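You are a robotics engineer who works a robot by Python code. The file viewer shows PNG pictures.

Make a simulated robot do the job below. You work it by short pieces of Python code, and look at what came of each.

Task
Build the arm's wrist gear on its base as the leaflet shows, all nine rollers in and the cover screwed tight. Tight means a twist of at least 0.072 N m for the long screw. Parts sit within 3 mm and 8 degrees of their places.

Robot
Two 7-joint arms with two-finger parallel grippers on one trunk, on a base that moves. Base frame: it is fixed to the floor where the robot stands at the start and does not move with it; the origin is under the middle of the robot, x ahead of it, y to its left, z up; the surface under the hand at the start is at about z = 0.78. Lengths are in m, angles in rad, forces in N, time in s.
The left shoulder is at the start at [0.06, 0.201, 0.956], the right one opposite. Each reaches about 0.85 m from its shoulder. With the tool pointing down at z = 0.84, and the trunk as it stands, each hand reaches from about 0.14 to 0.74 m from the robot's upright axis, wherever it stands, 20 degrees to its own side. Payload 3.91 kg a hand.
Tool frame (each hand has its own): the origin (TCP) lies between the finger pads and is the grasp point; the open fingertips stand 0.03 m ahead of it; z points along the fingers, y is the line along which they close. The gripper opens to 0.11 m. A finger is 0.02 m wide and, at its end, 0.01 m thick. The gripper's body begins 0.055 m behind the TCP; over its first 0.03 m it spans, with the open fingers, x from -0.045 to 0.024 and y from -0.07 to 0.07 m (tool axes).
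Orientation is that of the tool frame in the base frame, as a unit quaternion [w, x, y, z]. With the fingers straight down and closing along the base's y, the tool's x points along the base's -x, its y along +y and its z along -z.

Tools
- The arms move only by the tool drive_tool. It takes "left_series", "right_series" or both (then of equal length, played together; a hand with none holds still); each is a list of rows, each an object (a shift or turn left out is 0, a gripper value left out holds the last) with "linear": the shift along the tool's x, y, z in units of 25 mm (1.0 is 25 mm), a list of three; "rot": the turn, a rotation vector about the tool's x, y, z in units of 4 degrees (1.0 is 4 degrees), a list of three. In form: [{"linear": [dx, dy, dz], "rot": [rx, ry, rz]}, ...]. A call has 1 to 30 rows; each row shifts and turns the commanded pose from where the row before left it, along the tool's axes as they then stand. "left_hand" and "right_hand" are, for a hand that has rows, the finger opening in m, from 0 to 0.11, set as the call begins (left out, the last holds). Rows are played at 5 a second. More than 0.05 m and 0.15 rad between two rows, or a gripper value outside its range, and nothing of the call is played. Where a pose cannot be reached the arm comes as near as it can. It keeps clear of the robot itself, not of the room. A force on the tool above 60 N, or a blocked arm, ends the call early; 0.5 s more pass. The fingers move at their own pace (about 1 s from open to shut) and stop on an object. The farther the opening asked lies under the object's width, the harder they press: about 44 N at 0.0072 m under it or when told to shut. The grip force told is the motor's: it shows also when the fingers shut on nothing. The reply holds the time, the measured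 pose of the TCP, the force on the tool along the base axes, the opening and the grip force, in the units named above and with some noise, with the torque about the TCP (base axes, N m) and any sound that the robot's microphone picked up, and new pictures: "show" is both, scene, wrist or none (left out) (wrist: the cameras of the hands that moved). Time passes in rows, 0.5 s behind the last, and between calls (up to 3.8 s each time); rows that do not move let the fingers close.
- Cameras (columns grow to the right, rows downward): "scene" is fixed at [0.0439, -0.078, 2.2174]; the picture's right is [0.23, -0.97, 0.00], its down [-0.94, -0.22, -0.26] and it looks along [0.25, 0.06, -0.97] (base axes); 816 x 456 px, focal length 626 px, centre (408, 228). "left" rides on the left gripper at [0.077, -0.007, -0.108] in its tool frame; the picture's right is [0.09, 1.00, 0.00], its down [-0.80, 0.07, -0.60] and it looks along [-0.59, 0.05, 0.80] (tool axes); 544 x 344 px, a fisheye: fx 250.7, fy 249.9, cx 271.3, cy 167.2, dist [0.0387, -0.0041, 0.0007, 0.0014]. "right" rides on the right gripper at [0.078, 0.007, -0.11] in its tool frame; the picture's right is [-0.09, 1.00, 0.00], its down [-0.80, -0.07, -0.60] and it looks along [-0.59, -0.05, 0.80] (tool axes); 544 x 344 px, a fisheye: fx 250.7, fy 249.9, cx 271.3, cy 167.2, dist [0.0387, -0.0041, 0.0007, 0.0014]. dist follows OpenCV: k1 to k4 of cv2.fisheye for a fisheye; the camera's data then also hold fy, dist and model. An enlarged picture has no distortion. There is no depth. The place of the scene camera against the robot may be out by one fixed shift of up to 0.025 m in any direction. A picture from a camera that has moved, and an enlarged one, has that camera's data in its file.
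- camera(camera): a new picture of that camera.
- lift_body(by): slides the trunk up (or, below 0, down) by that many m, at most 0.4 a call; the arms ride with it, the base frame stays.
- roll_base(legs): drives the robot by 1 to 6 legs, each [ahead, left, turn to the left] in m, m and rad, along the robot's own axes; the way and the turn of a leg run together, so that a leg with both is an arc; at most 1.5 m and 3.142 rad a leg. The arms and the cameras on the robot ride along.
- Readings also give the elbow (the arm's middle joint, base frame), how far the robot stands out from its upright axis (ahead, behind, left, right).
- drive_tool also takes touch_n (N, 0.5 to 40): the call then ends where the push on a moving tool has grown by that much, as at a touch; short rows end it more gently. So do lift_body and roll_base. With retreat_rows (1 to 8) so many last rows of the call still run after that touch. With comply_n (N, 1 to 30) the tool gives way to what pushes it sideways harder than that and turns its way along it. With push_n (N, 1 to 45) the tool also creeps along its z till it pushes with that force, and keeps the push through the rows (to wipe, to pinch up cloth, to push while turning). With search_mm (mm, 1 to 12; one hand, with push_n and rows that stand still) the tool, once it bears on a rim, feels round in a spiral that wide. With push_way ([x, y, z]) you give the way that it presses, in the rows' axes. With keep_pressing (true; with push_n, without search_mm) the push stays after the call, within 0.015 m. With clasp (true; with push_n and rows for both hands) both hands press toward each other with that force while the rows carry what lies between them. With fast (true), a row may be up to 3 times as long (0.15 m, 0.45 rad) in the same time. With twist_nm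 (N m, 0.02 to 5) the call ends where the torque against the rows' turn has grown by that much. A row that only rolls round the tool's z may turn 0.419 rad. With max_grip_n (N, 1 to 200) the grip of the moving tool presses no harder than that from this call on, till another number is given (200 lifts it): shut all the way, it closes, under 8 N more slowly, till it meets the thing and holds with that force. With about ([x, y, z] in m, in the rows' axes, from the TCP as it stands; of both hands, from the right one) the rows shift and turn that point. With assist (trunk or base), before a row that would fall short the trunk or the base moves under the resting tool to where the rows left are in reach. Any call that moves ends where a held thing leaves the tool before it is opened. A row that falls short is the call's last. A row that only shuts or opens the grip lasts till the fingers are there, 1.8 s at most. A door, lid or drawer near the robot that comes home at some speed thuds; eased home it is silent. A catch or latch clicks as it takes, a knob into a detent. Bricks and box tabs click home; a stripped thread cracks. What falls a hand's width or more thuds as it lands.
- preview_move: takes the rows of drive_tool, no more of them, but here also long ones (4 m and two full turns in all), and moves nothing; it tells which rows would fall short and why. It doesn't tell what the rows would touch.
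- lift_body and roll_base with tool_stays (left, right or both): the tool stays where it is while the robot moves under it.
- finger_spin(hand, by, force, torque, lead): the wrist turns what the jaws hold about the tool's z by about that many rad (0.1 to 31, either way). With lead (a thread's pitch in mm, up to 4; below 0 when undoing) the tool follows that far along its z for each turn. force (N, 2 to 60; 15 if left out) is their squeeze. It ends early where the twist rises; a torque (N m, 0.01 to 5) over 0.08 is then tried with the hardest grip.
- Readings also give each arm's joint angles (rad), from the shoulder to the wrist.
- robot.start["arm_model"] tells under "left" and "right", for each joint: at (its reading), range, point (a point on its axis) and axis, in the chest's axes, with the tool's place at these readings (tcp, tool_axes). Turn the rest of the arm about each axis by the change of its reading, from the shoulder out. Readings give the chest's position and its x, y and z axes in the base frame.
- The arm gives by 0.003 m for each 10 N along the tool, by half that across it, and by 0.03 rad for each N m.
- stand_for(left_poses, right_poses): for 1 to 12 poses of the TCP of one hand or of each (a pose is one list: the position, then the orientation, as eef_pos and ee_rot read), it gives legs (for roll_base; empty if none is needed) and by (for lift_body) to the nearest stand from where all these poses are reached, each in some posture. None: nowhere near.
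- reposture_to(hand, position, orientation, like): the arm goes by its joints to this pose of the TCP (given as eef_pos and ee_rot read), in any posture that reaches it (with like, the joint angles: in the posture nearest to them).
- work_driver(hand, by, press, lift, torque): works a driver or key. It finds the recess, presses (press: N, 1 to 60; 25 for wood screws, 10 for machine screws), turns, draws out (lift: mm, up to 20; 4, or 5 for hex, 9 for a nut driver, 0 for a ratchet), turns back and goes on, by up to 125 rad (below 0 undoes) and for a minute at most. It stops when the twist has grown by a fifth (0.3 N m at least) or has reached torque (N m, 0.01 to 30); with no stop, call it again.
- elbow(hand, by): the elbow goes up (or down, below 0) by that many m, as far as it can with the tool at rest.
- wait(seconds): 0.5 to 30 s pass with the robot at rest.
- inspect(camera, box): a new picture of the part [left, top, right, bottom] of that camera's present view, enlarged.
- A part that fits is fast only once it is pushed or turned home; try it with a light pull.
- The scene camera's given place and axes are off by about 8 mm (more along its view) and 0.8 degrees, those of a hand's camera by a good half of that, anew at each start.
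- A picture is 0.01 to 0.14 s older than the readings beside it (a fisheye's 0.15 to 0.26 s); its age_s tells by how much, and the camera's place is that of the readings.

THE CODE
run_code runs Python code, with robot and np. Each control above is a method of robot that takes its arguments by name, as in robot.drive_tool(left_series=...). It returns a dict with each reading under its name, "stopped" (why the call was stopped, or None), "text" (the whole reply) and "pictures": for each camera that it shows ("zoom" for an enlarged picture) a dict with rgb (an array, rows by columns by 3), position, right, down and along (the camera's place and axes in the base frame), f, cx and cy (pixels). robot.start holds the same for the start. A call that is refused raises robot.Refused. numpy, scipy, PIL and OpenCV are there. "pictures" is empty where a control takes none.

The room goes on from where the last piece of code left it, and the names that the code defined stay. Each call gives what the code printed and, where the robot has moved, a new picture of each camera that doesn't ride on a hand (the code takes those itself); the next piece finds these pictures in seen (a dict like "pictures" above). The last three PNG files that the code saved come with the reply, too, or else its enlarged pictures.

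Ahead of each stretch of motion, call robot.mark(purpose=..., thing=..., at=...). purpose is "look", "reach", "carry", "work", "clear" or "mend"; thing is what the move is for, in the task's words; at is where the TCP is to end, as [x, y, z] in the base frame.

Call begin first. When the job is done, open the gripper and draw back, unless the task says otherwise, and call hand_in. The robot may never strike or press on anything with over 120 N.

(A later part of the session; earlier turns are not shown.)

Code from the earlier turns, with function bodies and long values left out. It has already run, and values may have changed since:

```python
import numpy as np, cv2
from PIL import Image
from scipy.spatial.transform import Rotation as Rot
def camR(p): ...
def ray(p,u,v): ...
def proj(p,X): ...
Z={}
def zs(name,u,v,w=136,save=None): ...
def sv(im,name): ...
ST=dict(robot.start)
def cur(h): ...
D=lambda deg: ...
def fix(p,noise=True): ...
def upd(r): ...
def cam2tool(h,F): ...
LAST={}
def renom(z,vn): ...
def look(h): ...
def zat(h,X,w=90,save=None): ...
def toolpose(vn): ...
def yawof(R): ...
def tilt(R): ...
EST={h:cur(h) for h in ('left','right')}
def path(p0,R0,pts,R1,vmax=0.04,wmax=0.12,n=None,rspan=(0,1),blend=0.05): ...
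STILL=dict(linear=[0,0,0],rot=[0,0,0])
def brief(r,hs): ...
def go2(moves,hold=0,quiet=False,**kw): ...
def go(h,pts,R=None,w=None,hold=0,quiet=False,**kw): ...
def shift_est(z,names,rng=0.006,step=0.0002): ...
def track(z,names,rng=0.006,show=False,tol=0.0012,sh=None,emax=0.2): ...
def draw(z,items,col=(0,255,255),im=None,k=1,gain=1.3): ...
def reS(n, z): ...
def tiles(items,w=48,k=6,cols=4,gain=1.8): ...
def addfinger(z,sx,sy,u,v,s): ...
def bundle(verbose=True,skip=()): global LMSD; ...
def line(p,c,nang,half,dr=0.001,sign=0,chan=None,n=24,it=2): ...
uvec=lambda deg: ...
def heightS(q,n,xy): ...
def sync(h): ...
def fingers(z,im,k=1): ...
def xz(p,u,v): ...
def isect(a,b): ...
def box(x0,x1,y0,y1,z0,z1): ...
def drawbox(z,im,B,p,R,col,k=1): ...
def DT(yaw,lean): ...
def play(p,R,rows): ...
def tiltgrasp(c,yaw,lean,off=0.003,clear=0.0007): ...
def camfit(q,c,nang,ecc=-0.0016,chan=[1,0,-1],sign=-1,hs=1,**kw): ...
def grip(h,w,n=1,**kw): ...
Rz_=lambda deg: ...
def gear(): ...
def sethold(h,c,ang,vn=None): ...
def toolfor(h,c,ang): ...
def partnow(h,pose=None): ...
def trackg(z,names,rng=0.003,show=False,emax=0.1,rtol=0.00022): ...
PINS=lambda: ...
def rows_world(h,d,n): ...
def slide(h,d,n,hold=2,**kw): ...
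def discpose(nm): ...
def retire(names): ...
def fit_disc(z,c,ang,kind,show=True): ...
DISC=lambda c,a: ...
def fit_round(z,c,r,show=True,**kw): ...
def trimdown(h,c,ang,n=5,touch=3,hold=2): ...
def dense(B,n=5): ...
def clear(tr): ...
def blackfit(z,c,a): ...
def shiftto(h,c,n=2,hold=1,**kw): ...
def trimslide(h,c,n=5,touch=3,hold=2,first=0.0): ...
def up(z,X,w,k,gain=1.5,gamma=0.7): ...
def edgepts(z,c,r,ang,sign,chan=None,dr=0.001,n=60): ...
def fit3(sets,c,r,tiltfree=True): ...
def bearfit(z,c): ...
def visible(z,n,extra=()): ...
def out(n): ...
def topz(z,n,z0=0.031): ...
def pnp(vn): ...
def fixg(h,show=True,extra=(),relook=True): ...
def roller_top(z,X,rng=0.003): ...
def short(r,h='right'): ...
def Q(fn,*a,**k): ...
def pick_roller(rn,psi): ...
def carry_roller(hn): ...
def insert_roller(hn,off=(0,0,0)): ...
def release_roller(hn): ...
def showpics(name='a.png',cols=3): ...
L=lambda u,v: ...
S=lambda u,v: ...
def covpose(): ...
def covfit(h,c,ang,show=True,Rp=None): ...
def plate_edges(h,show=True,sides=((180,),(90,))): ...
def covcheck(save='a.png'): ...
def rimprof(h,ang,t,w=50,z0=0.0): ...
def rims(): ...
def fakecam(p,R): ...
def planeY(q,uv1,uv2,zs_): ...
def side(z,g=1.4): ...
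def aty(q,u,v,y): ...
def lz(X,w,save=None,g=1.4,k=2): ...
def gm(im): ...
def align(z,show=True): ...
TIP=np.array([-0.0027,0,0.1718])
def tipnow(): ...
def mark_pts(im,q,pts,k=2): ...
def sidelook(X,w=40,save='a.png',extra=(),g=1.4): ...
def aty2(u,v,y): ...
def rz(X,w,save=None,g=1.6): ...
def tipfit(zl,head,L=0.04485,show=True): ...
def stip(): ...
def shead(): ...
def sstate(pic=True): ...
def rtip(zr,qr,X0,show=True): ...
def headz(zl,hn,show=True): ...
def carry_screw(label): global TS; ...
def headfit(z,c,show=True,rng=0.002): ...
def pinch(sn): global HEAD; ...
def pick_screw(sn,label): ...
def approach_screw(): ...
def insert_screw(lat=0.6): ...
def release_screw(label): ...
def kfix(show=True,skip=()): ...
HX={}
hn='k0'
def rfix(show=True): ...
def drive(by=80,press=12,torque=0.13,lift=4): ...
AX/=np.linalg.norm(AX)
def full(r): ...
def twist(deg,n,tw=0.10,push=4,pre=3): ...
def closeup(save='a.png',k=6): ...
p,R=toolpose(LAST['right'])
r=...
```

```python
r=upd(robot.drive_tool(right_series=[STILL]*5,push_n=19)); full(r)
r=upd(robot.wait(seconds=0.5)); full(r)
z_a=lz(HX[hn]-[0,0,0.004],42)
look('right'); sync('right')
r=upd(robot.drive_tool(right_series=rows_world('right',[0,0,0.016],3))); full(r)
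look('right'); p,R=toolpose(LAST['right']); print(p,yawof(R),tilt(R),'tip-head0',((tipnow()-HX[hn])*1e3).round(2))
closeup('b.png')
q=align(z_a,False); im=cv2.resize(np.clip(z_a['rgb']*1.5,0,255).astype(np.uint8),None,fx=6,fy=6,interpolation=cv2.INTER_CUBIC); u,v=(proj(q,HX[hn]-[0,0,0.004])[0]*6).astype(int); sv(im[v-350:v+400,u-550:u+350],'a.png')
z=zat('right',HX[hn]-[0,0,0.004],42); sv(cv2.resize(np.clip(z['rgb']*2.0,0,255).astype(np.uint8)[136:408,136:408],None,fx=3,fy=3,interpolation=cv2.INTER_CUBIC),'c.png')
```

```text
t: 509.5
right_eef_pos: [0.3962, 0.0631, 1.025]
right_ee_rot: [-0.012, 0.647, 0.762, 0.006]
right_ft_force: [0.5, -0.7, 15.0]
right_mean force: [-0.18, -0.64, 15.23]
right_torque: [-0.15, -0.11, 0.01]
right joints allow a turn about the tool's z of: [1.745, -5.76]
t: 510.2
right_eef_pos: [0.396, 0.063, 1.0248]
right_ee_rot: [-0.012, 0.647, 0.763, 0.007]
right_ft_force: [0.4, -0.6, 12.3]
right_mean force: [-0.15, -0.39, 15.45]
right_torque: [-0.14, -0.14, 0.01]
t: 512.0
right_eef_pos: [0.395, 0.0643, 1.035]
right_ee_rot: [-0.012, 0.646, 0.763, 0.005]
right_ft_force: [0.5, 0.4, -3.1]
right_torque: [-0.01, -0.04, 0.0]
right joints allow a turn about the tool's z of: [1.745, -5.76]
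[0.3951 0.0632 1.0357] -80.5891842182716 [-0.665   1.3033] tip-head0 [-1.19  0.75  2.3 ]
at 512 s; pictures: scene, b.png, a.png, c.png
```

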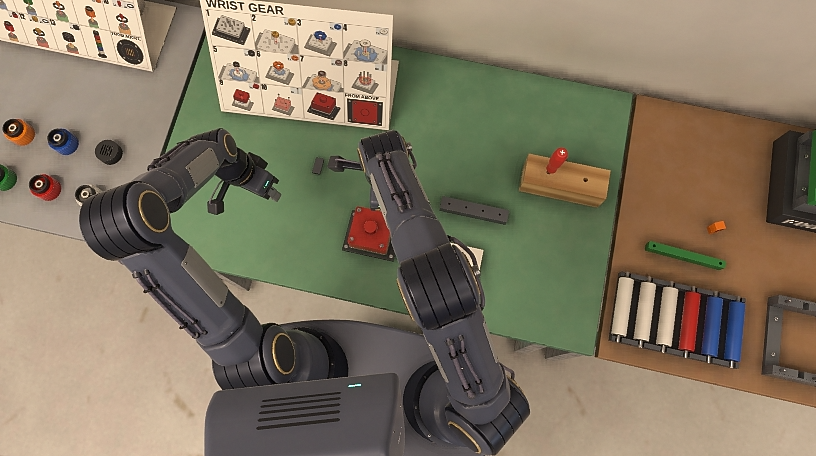

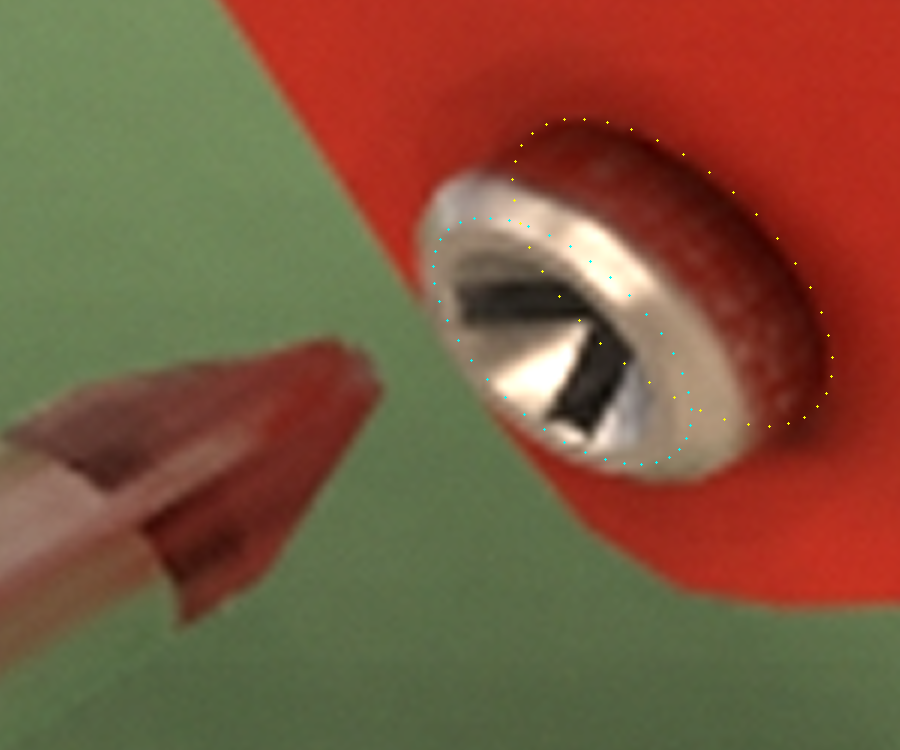

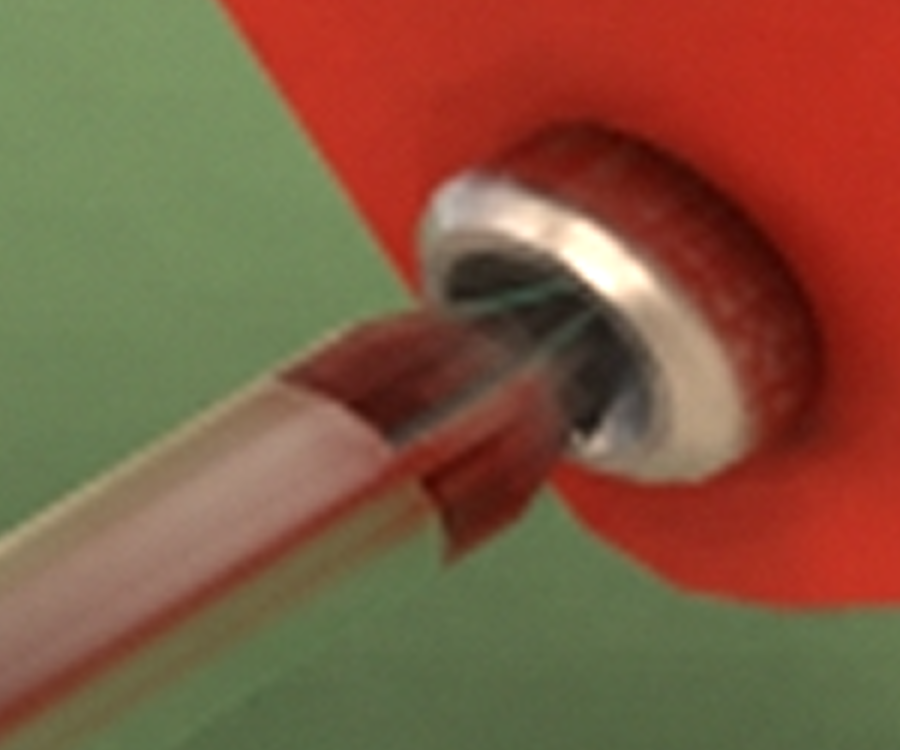

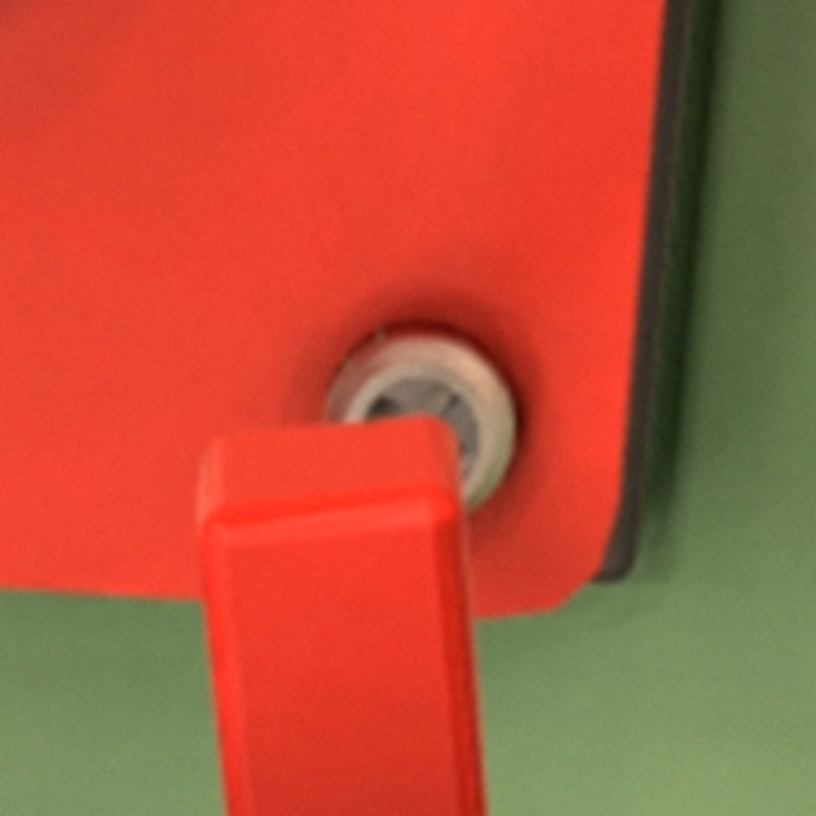

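```python
HX0={k:v.copy() for k,v in HX.items()}; HX['k0']=HX['k0']-[0,0,0.0044]
def goto_screw(gap=0.012):
    sync('right'); p0=EST['right'][0]; pt=HX[hn]+[0,0,gap]-D(0)@TIP
    robot.mark(purpose='reach',thing='screw (driver on its head)',at=[float(x) for x in pt-[0,0,gap-0.005]])
    Q(go,'right',[[p0[0],p0[1],1.064],[pt[0],pt[1],1.064],pt],D(0),hold=2,vmax=0.03,wmax=0.14,rspan=(0.1,0.9),blend=0.015)
    print(rfix(False)); p,R=toolpose(LAST['right']); print(p,yawof(R),tilt(R),'tip-head',((tipnow()-HX[hn])*1e3).round(2))
    return sidelook(HX[hn]+[0,0,0.010],42,extra=[HX[hn]])
hn='k2'; zl,ql=goto_screw()
z2=zs('S_b',372,228,90,save='b.png'); z2['view']='S'
zr=zat('right',HX[hn],60,save='c.png')
```

```text
t 516.2 pos [0.323  0.132  1.0441] yaw -0.2 F [-0.39, -0.3, -3.16] w 0.0417 gf 43.8 
['k3', 'b2']
[0.3242 0.1323 1.0452] -0.20743027779737083 [0.096  0.2369] tip-head [ 1.17  0.34 11.87]
align 117 [-2.92 -0.45] mad [0.51 0.25]
at 516 s; pictures: scene, a.png, b.png, c.png
```

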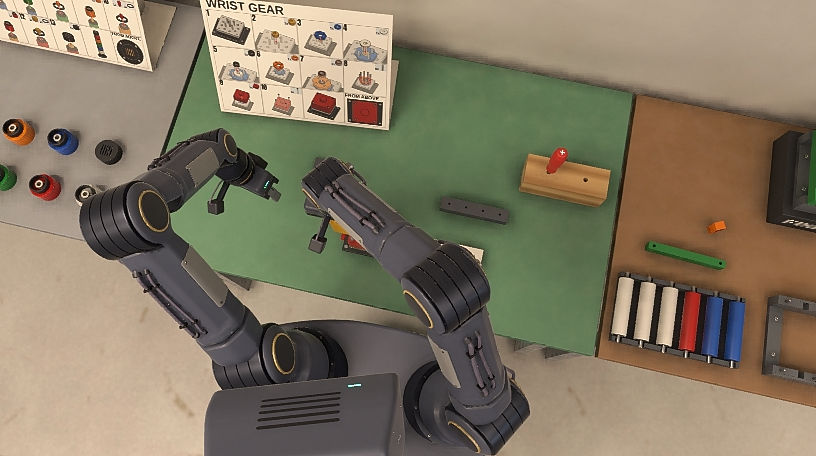

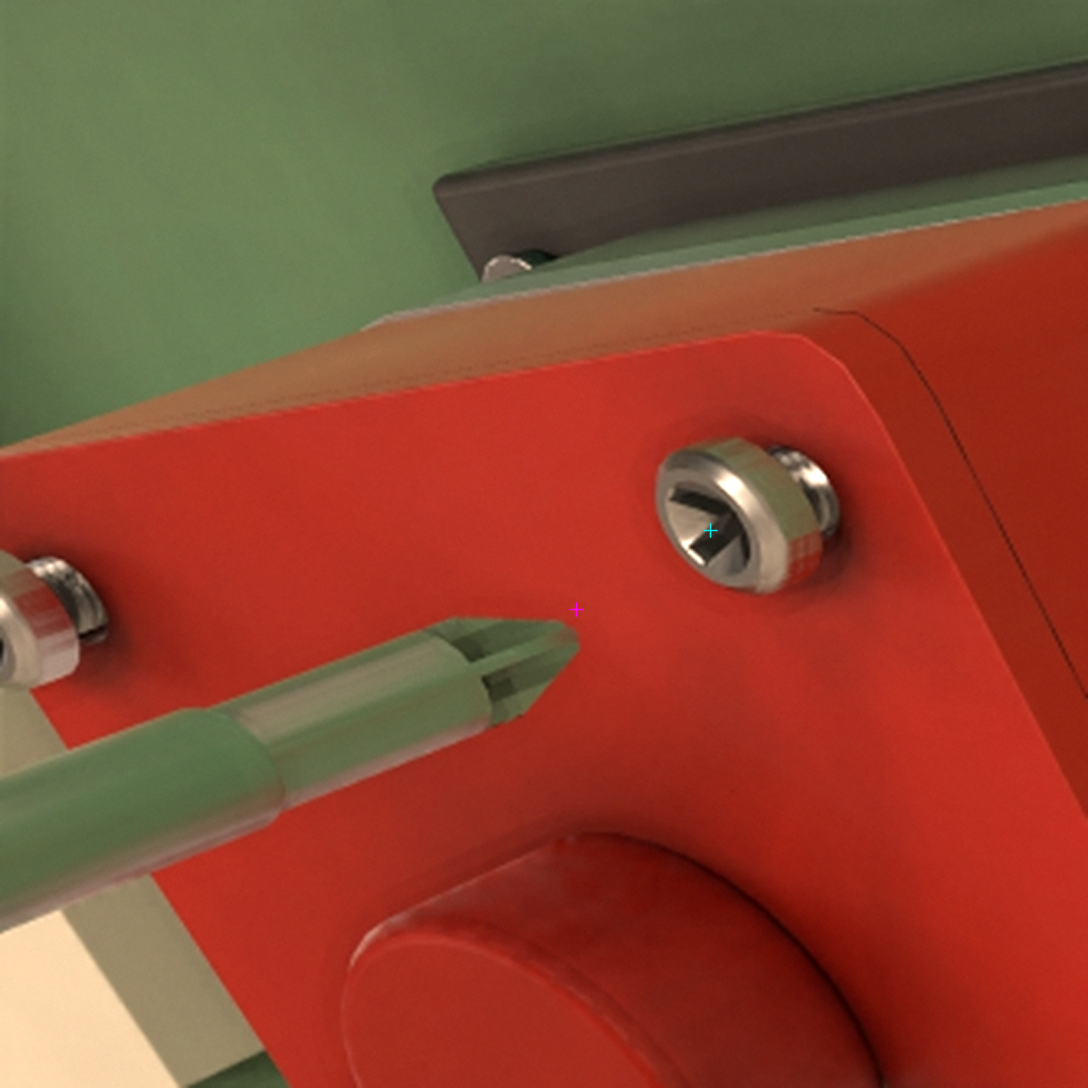

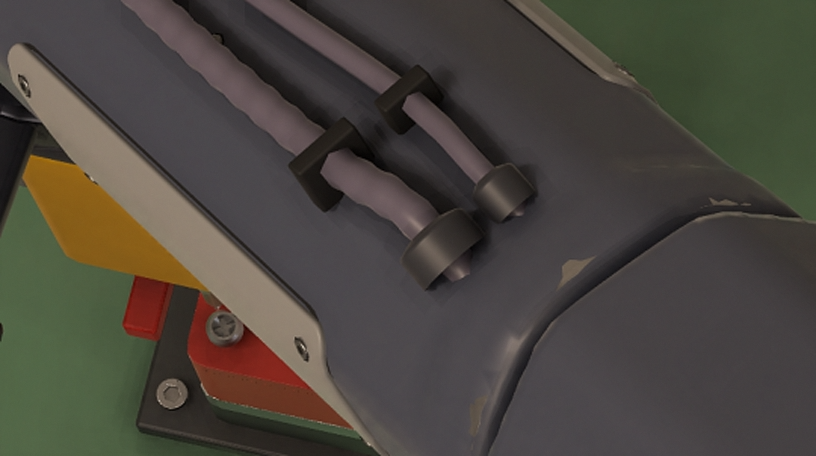

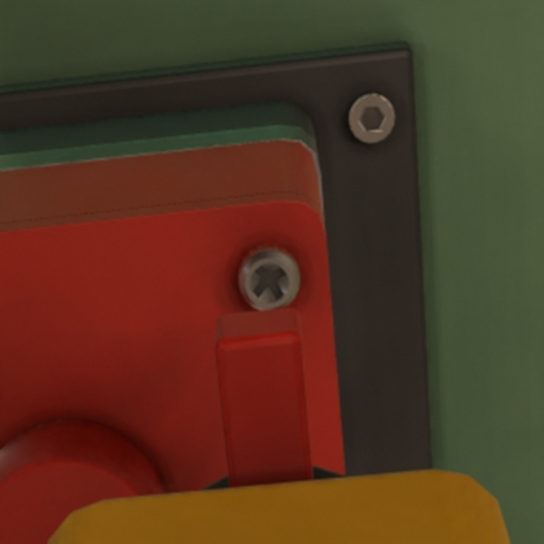

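```python
p,R=toolpose(LAST['right'])
def intool(q,u,v):
    d=ray(q,u,v); o=q['position']; t=-(R[:,1]@(o-p))/(R[:,1]@d); return R.T@(o+t*d-p)
print('tip',(intool(ql,571/2,636/2)*1e3).round(2),'shoulder',(intool(ql,455/2,680/2)*1e3).round(2),'step',(intool(ql,240/2,765/2)*1e3).round(2),'shaft',(intool(ql,0,852/2)*1e3).round(2))
z=lz(p+R@[0,0,0.07],130); q=fix(z); q['cx']+=-0.8
im=cv2.resize(np.clip(z['rgb']*1.4,0,255).astype(np.uint8),None,fx=2,fy=2,interpolation=cv2.INTER_CUBIC); zB=z; qB=q
sv(mark_pts(im,q,[(p+R@[0,0,t],(0,255,255)) for t in (0,0.03,0.06,0.09,0.12,0.15,0.1718)]),'a.png')
zr=zat('right',p+R@[0.008,0,0.058],100); sv(np.hstack([np.clip(Z['Rgrasp']['rgb']*1.5,0,255),np.clip(zr['rgb']*1.5,0,255)]).astype(np.uint8),'b.png')
```

```text
tip [ -3.87   0.   170.5 ] shoulder [ -3.71  -0.   161.97] step [ -3.58   0.   147.2 ] shaft [ -3.12  -0.   132.53]
at 516 s; pictures: a.png, b.png
```

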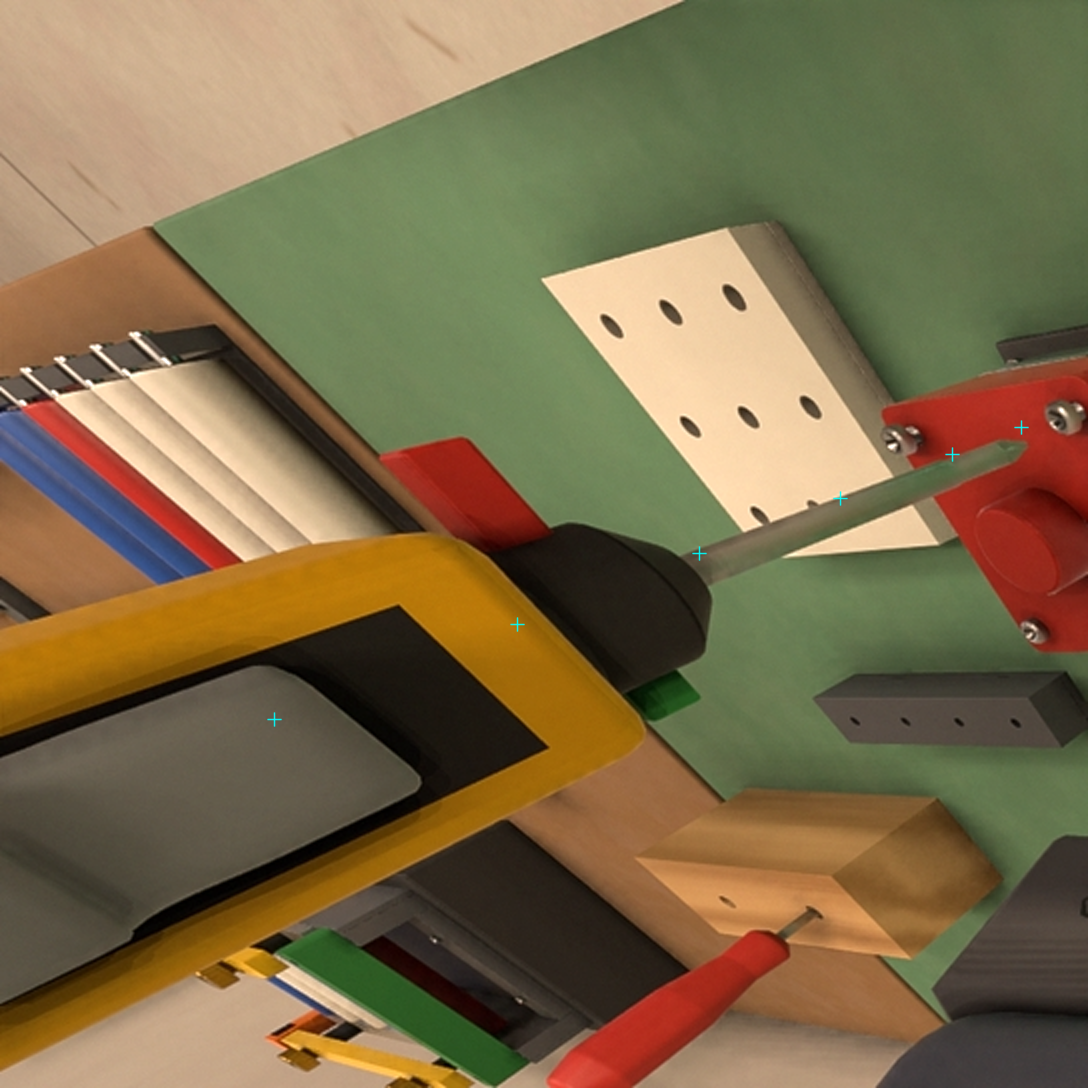

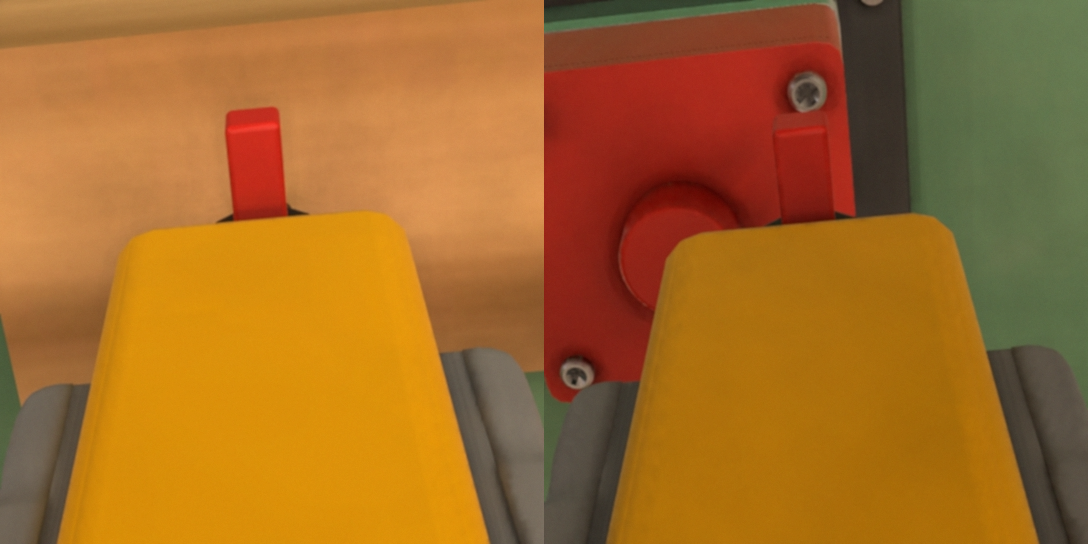

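```python
TIP=np.array([-0.0040,0,0.1706])
def near_screw():
    sync('right'); d=HX[hn]+[0,0,0.005]-tipnow(); m=np.linalg.norm(d[:2]); d[:2]*=max(m-0.0003,0.6*m)/m
    r=Q(slide,'right',d,2,2); print(rfix(False),'tip-head',((tipnow()-HX[hn])*1e3).round(2))
    return sidelook(HX[hn]+[0,0,0.005],42,extra=[HX[hn]])
zl,ql=near_screw()
```

```text
t 517.1 pos [0.3223 0.1315 1.0376] yaw -0.2 F [-0.43, 0.04, -3.2] w 0.0417 gf 43.7 
['k3', 'b2'] tip-head [ 0.63 -0.7   5.68]
align 106 [-3.99 -0.86] mad [0.44 0.1 ]
at 517 s; pictures: scene, a.png
```

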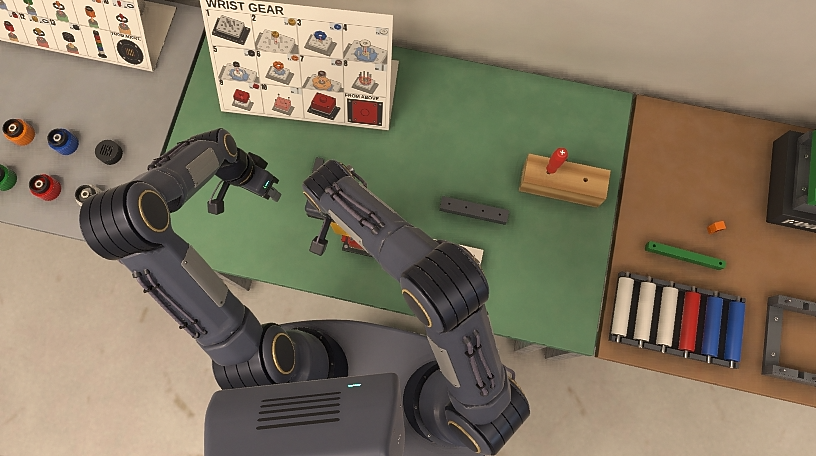

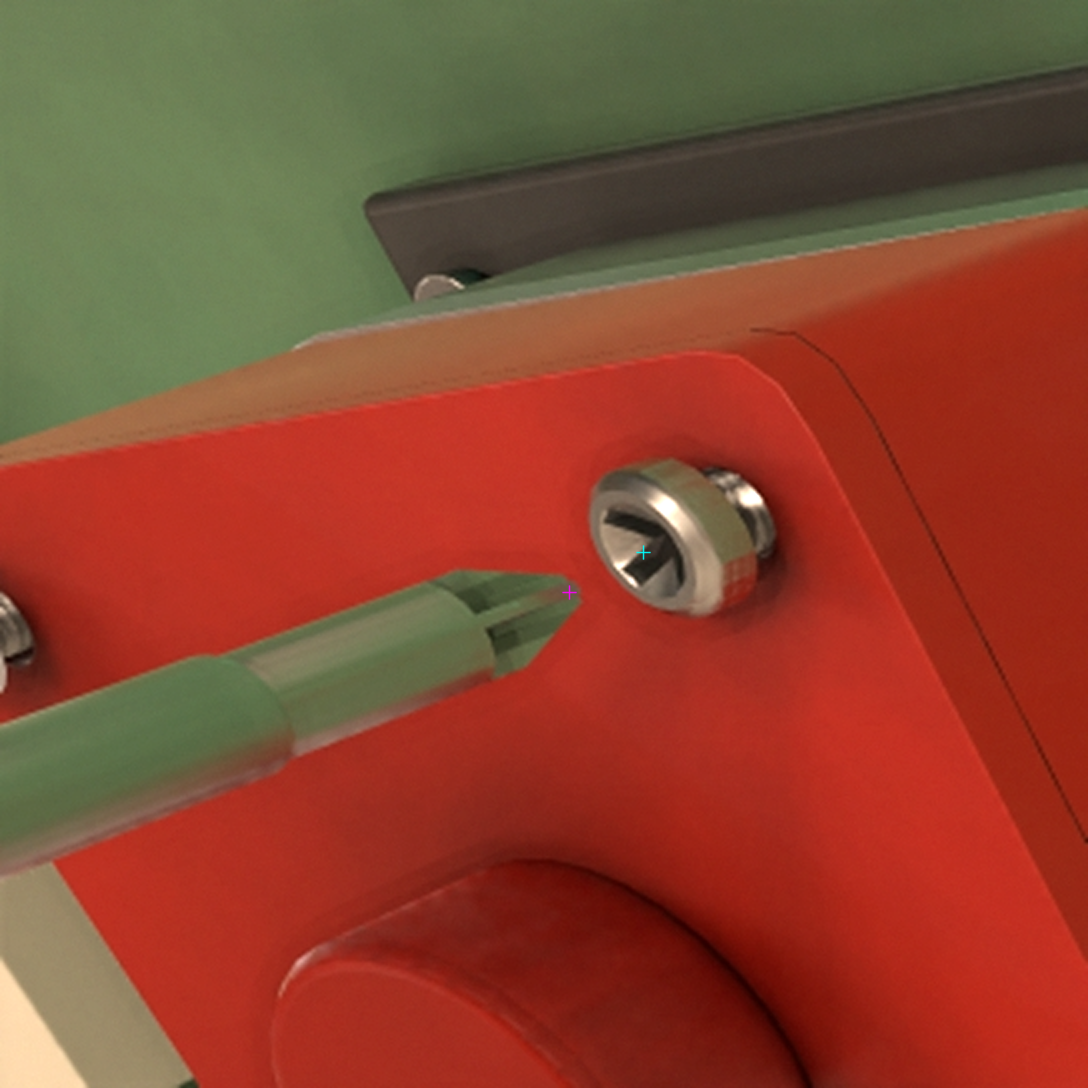

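```python
r=drive(by=80,press=22,torque=0.11); closeup('c.png')
```

```text
t: 540.9
right_eef_pos: [0.3266, 0.1294, 1.0259]
right_ee_rot: [-0.012, 0.0, 1.0, 0.009]
right_ft_force: [1.0, 0.1, -2.3]
right_torque: [0.0, 0.0, -0.02]
right_grip_width: 0.0417
right_gripper_force: 43.7
right_joint angles: [-0.934, 0.843, -0.129, 1.599, -0.129, 0.97, 0.941]
right_elbow: [0.1781, -0.088, 1.4077]
turned: 0.0
stopped: it turns freely and follows no thread
[0.3265 0.1293 1.0264] -0.010712657303536979 [-1.2915  0.9605] tip-head0 [ 0.68 -0.44 -5.7 ]
align 39 [-1.31 -1.2 ] mad [0.23 0.1 ]
at 541 s; pictures: scene, a.png, b.png, c.png
```

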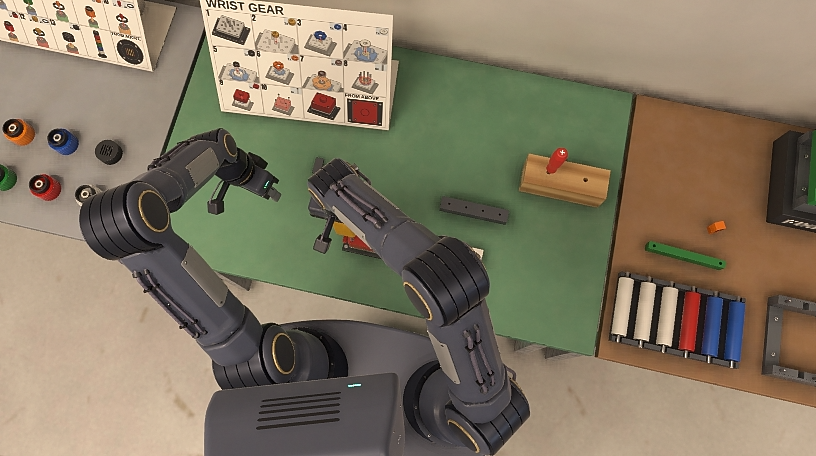

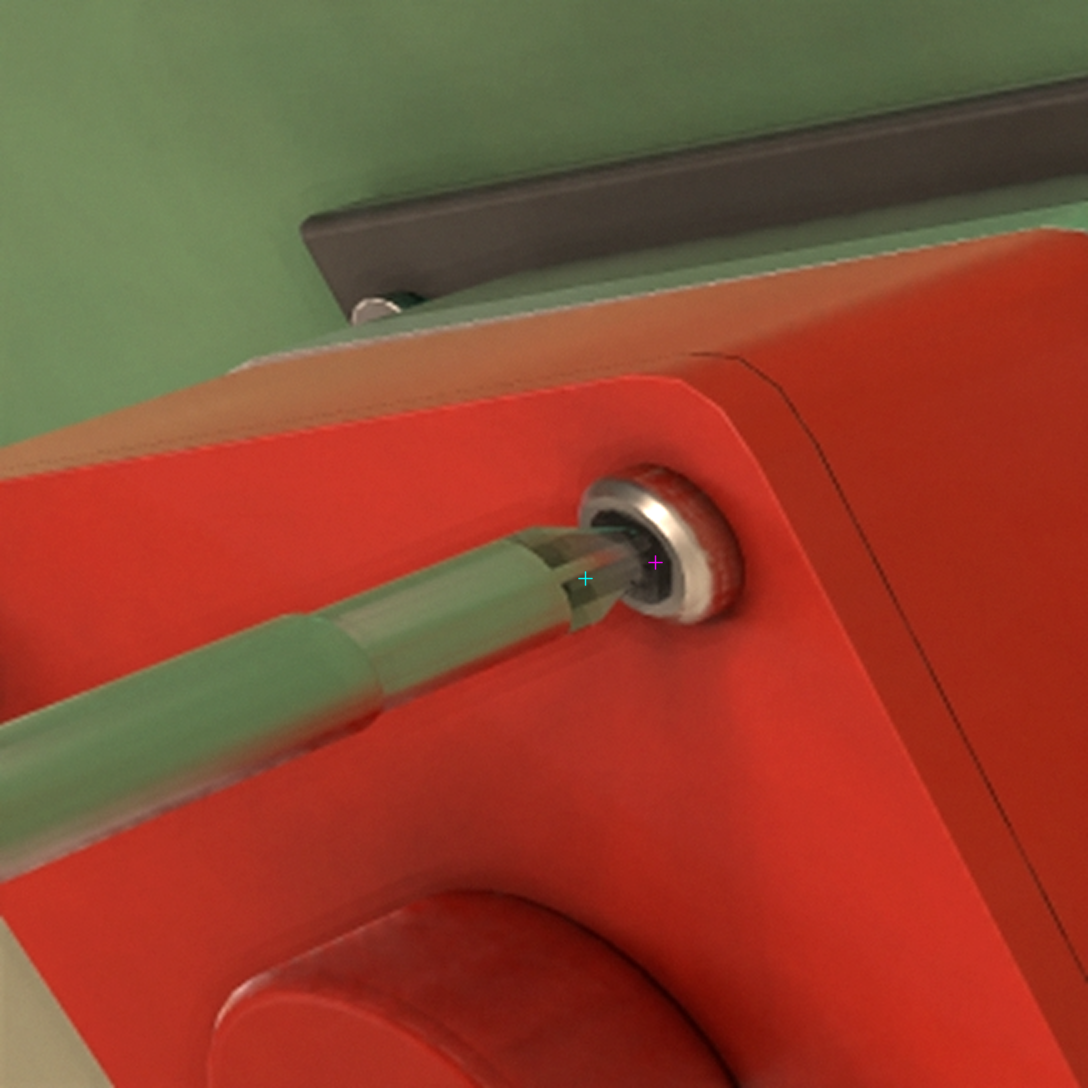

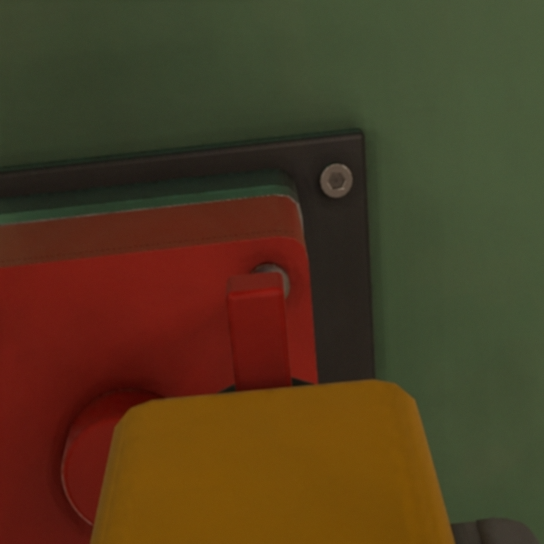

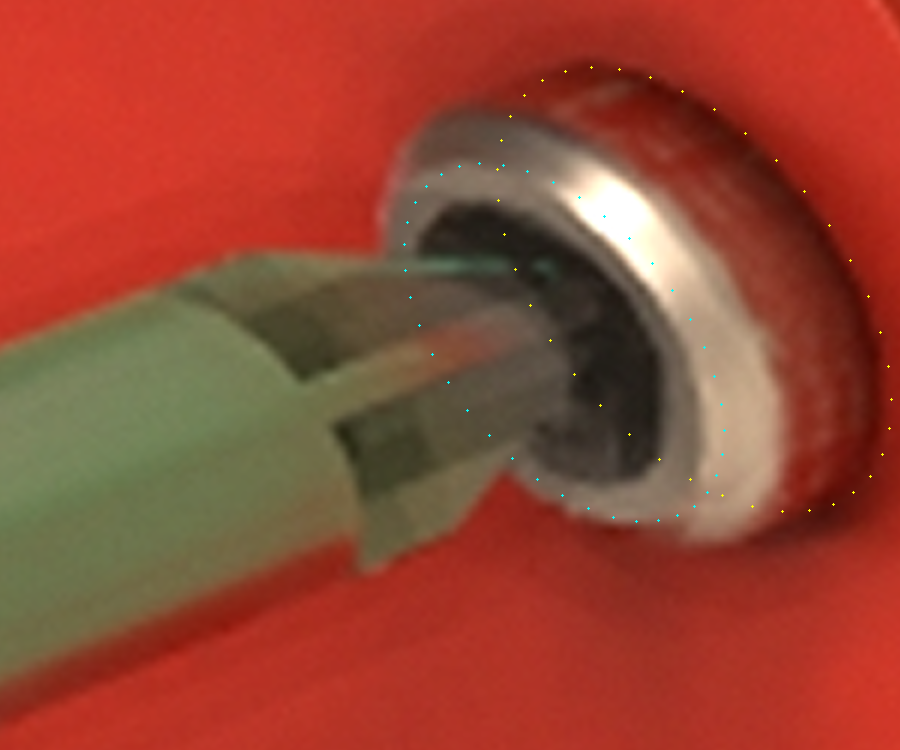

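```python
HX['k2']=HX0['k2']-[0,0,0.0044]
def runscrew(push,tw,n=15,deg=0.15):
    AXb=TIP/np.linalg.norm(TIP)
    rows=[dict(linear=[0,0,0],rot=[float(x) for x in AXb*deg/4])]*n
    r=upd(robot.drive_tool(right_series=rows,push_n=push,twist_nm=tw,about=[float(x) for x in TIP])); full(r); return r
robot.mark(purpose='work',thing='screw: check that it is tight',at=[0.3265,0.1293,1.025])
t0=ST['t']; r=runscrew(22,0.10,n=12)
EST['right']=cur('right')
r2=upd(robot.drive_tool(right_series=rows_world('right',[0,0,0.008],2))); full(r2)
look('right'); print('tip-head',((tipnow()-HX[hn])*1e3).round(2))
HX['k2']=HX0['k2']; closeup(); HX['k2']=HX0['k2']-[0,0,0.0044]
```

```text
t: 542.9
right_eef_pos: [0.3274, 0.1307, 1.025]
right_ee_rot: [-0.015, 0.002, 1.0, 0.006]
right_ft_force: [0.1, 0.3, -1.3]
right_torque: [0.08, -0.07, 0.02]
right joints allow a turn about the tool's z of: [2.967, -4.538]
stopped in row 6 (right hand): the torque grew by the amount asked; the commanded pose is now the measured one
t: 543.7
right_eef_pos: [0.3278, 0.1305, 1.0319]
right_ee_rot: [-0.015, 0.003, 1.0, 0.005]
right_ft_force: [0.0, -0.4, -3.5]
right_torque: [0.01, 0.02, 0.01]
right joints allow a turn about the tool's z of: [2.967, -4.538]
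tip-head [ 0.57 -0.85  5.44]
at 544 s; pictures: scene, a.png
```

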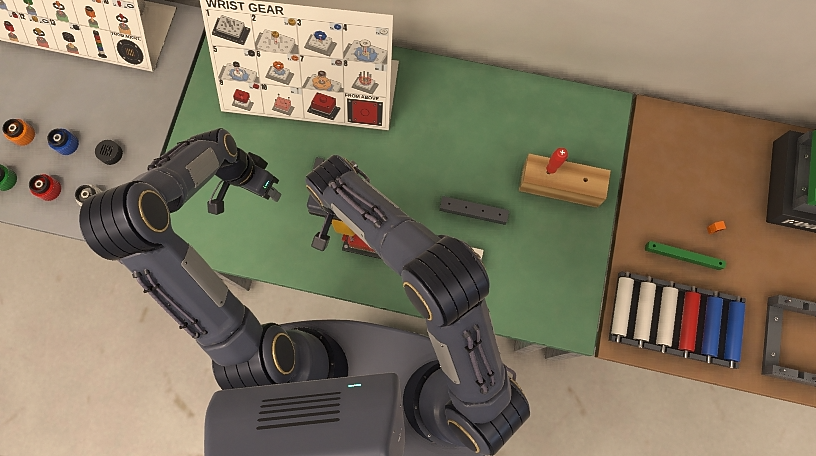

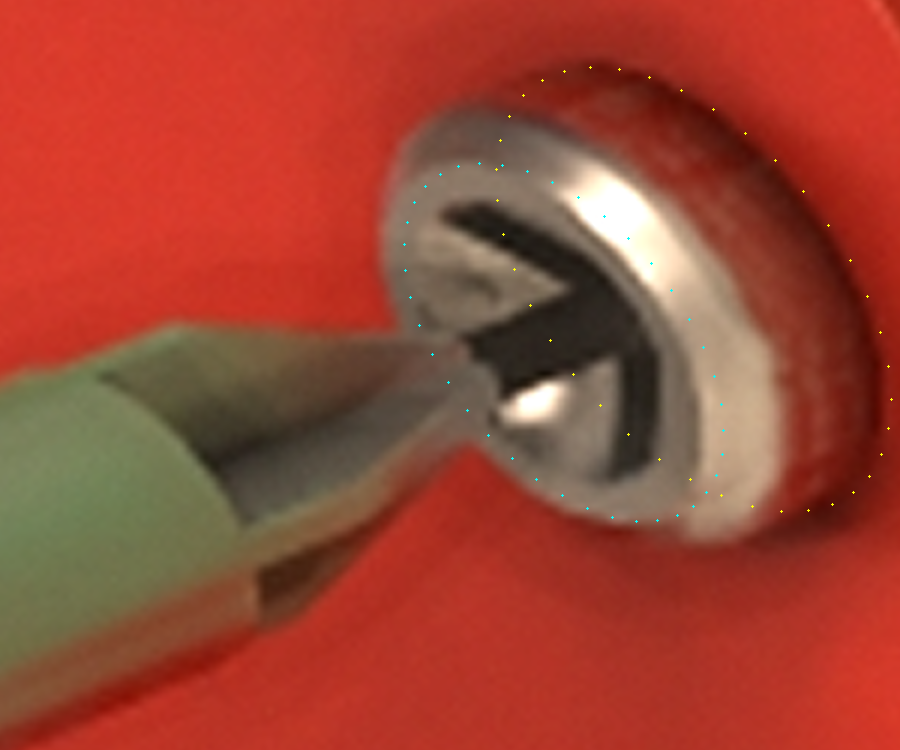

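```python
def Rbit():
    a=TIP/np.linalg.norm(TIP); v=D(0)@a; ax=np.cross(v,[0,0,-1.0]); return Rot.from_rotvec(ax).as_matrix()@D(0)
def goto_screw(gap=0.010,zt=1.06):
    sync('right'); p0=EST['right'][0]; Rb_=Rbit(); pt=HX[hn]+[0,0,gap]-Rb_@TIP
    robot.mark(purpose='reach',thing='screw (driver on its head)',at=[float(x) for x in pt-[0,0,gap]])
    Q(go,'right',[[p0[0],p0[1],zt],[pt[0],pt[1],zt],pt],Rb_,hold=2,vmax=0.025,rspan=(0.1,0.9),blend=0.015)
    print(rfix(False)); p,R=toolpose(LAST['right']); print(p,yawof(R),tilt(R),'tip-head',((tipnow()-HX[hn])*1e3).round(2))
    return sidelook(HX[hn]+[0,0,0.008],42,extra=[HX[hn]])
hn='k1'; zl,ql=goto_screw(zt=1.052)
```

```text
t 545.4 pos [0.3963 0.1343 1.0419] yaw 0.3 F [-0.07, -0.21, -3.31] w 0.0417 gf 43.7 
['k0', 'k2', 'k3', 'b1', 'b2']
[0.3959 0.1335 1.042 ] 0.2845996318791857 [-1.3474  0.003 ] tip-head [1.11 0.91 9.88]
align 101 [-0.85 -0.16] mad [0.32 0.17]
at 545 s; pictures: scene, a.png
```

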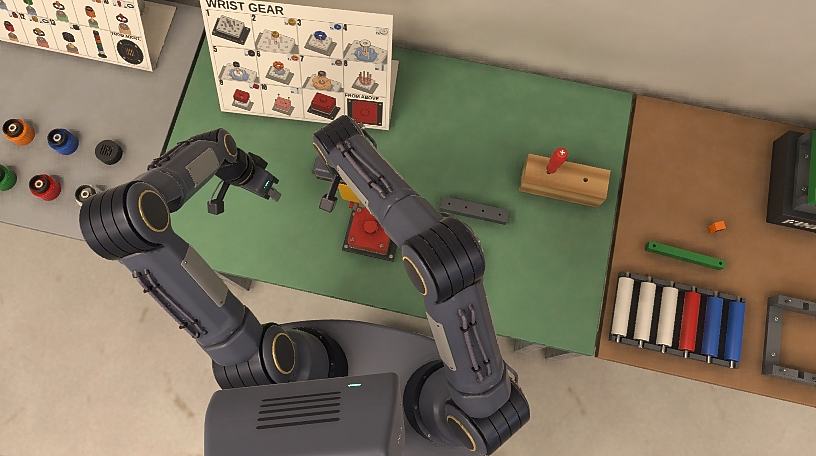

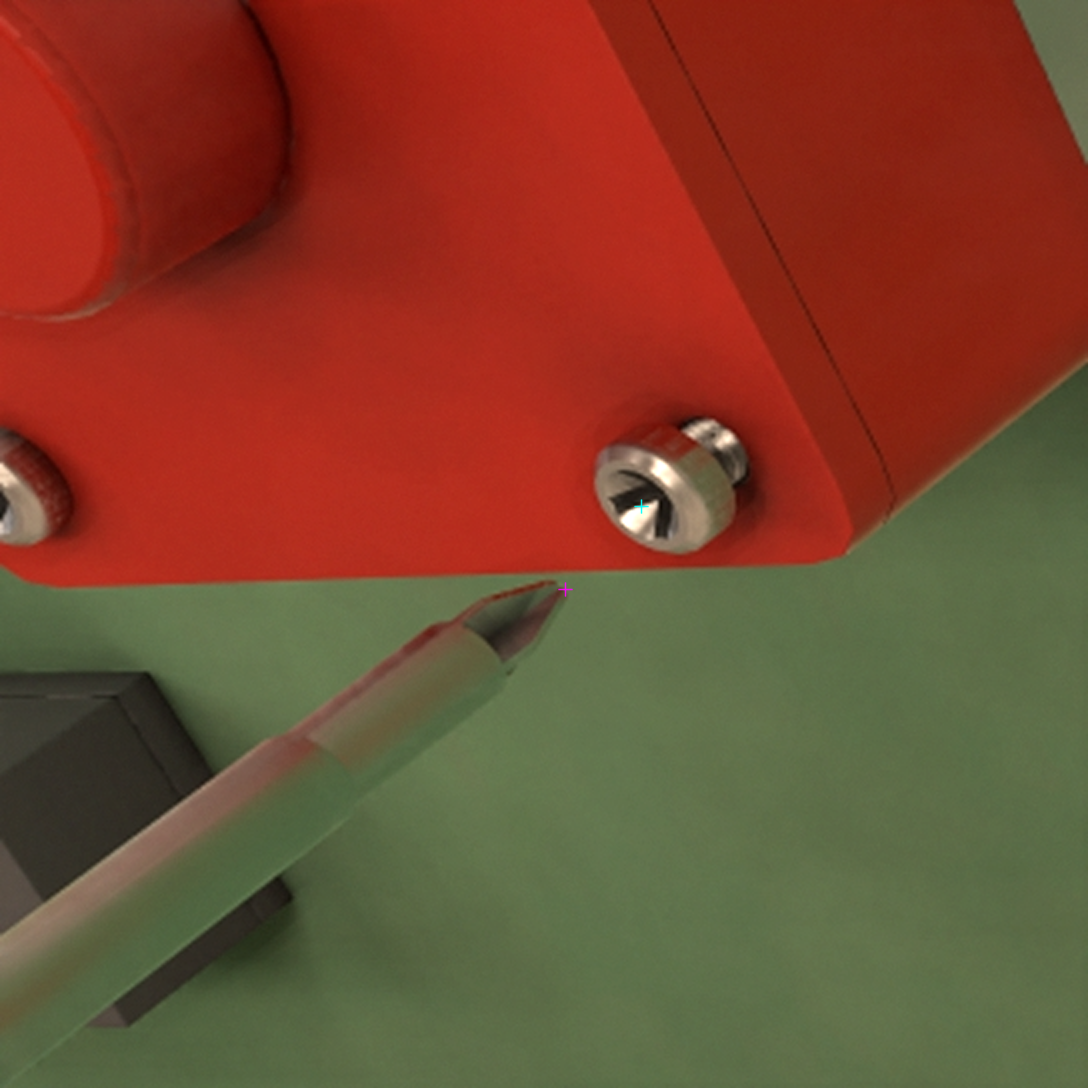

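```python
def seat_bit(off=(0,0)):
    sync('right'); d=HX[hn]+[off[0],off[1],-0.003]-tipnow(); m=np.linalg.norm(d[:2]); d[:2]*=max(m-0.0003,0.6*m)/m
    rows=rows_world('right',[d[0],d[1],-0.004],2)+rows_world('right',[0,0,d[2]+0.004],4)+[STILL]
    r=upd(robot.drive_tool(right_series=rows,touch_n=3)); full(r)
    print(rfix(False),'tip-head',((tipnow()-HX[hn])*1e3).round(2)); return sidelook(HX[hn]+[0,0,0.002],42,extra=[HX[hn]])
zl,ql=seat_bit((0.0002,0))
```

```text
t: 547.0
right_eef_pos: [0.3941, 0.1317, 1.0294]
right_ee_rot: [-0.011, -0.003, 1.0, 0.001]
right_ft_force: [0.4, -0.1, -1.8]
right_torque: [0.04, 0.0, -0.01]
right joints allow a turn about the tool's z of: [2.793, -4.363]
['k0', 'k2', 'k3', 'b1', 'b2'] tip-head [ 0.55  0.03 -2.05]
align 65 [-1.22 -0.14] mad [0.38 0.26]
at 547 s; pictures: scene, a.png
```

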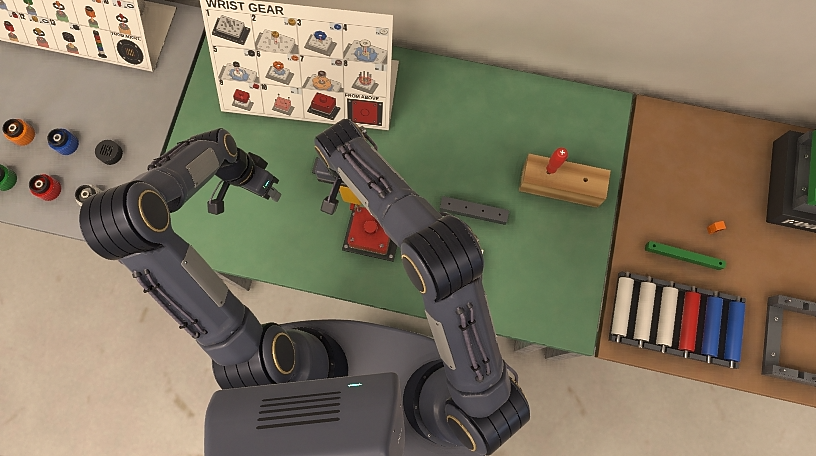

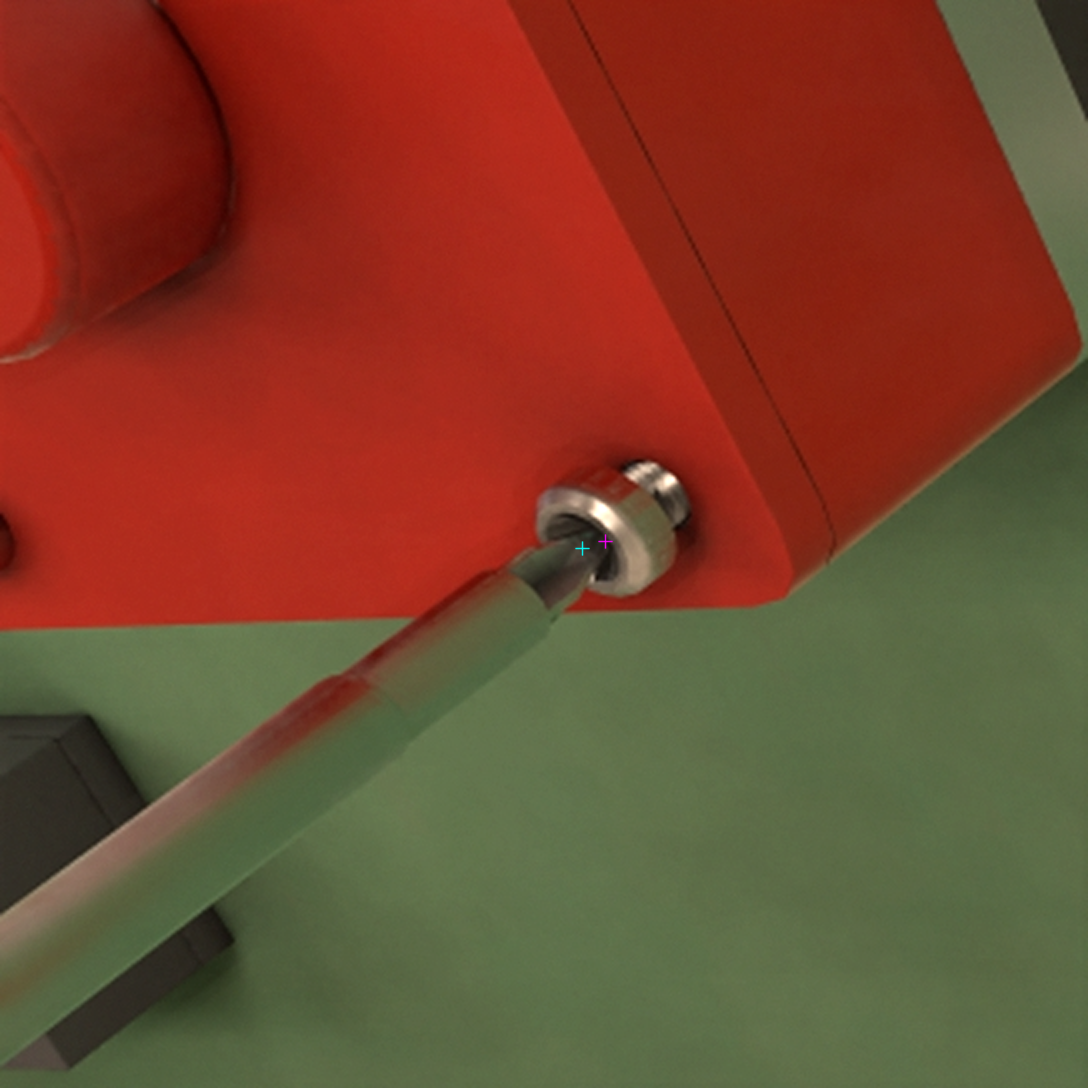

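```python
def runscrew(push,tw,n=30,deg=0.1):
    AXb=TIP/np.linalg.norm(TIP)
    rows=[dict(linear=[0,0,0],rot=[float(x) for x in AXb*deg/4])]*n
    r=upd(robot.drive_tool(right_series=rows,push_n=push,push_way=[float(x) for x in AXb],twist_nm=tw,about=[float(x) for x in TIP])); full(r); return r
def closeup(save='a.png',k=6):
    X0=HX0[hn]; z=lz(X0-[0,0,0.004],42); q=align(z,False)
    im=cv2.resize(np.clip(z['rgb']*1.5,0,255).astype(np.uint8),None,fx=k,fy=k,interpolation=cv2.INTER_CUBIC); th=np.linspace(0,2*np.pi,40)
    for X,rr_,col in ((X0-[0,0,0.0044],0.0036,(0,255,255)),(np.r_[X0[:2],0.8535],0.0045,(255,255,0))):
        for u,v in proj(q,X+rr_*np.stack([np.cos(th),np.sin(th),0*th],1))*k-.5: cv2.circle(im,(int(u),int(v)),1,col,-1)
    u,v=(proj(q,X0-[0,0,0.004])[0]*k).astype(int); sv(im[v-350:v+400,u-550:u+350],save)
robot.mark(purpose='work',thing='third screw: drive it tight',at=[0.3945,0.1322,1.0245])
r=runscrew(20,0.12)
look('right'); print('tip-head0',((tipnow()-HX0[hn])*1e3).round(2)); closeup()
```

```text
t: 554.6
right_eef_pos: [0.3949, 0.1331, 1.0245]
right_ee_rot: [-0.009, 0.023, 1.0, -0.001]
right_ft_force: [-0.5, -1.5, 17.8]
right_torque: [-0.11, 0.01, 0.02]
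right joints allow a turn about the tool's z of: [2.793, -4.363]
tip-head0 [ 0.62 -0.13 -7.29]
at 555 s; pictures: scene, a.png
```

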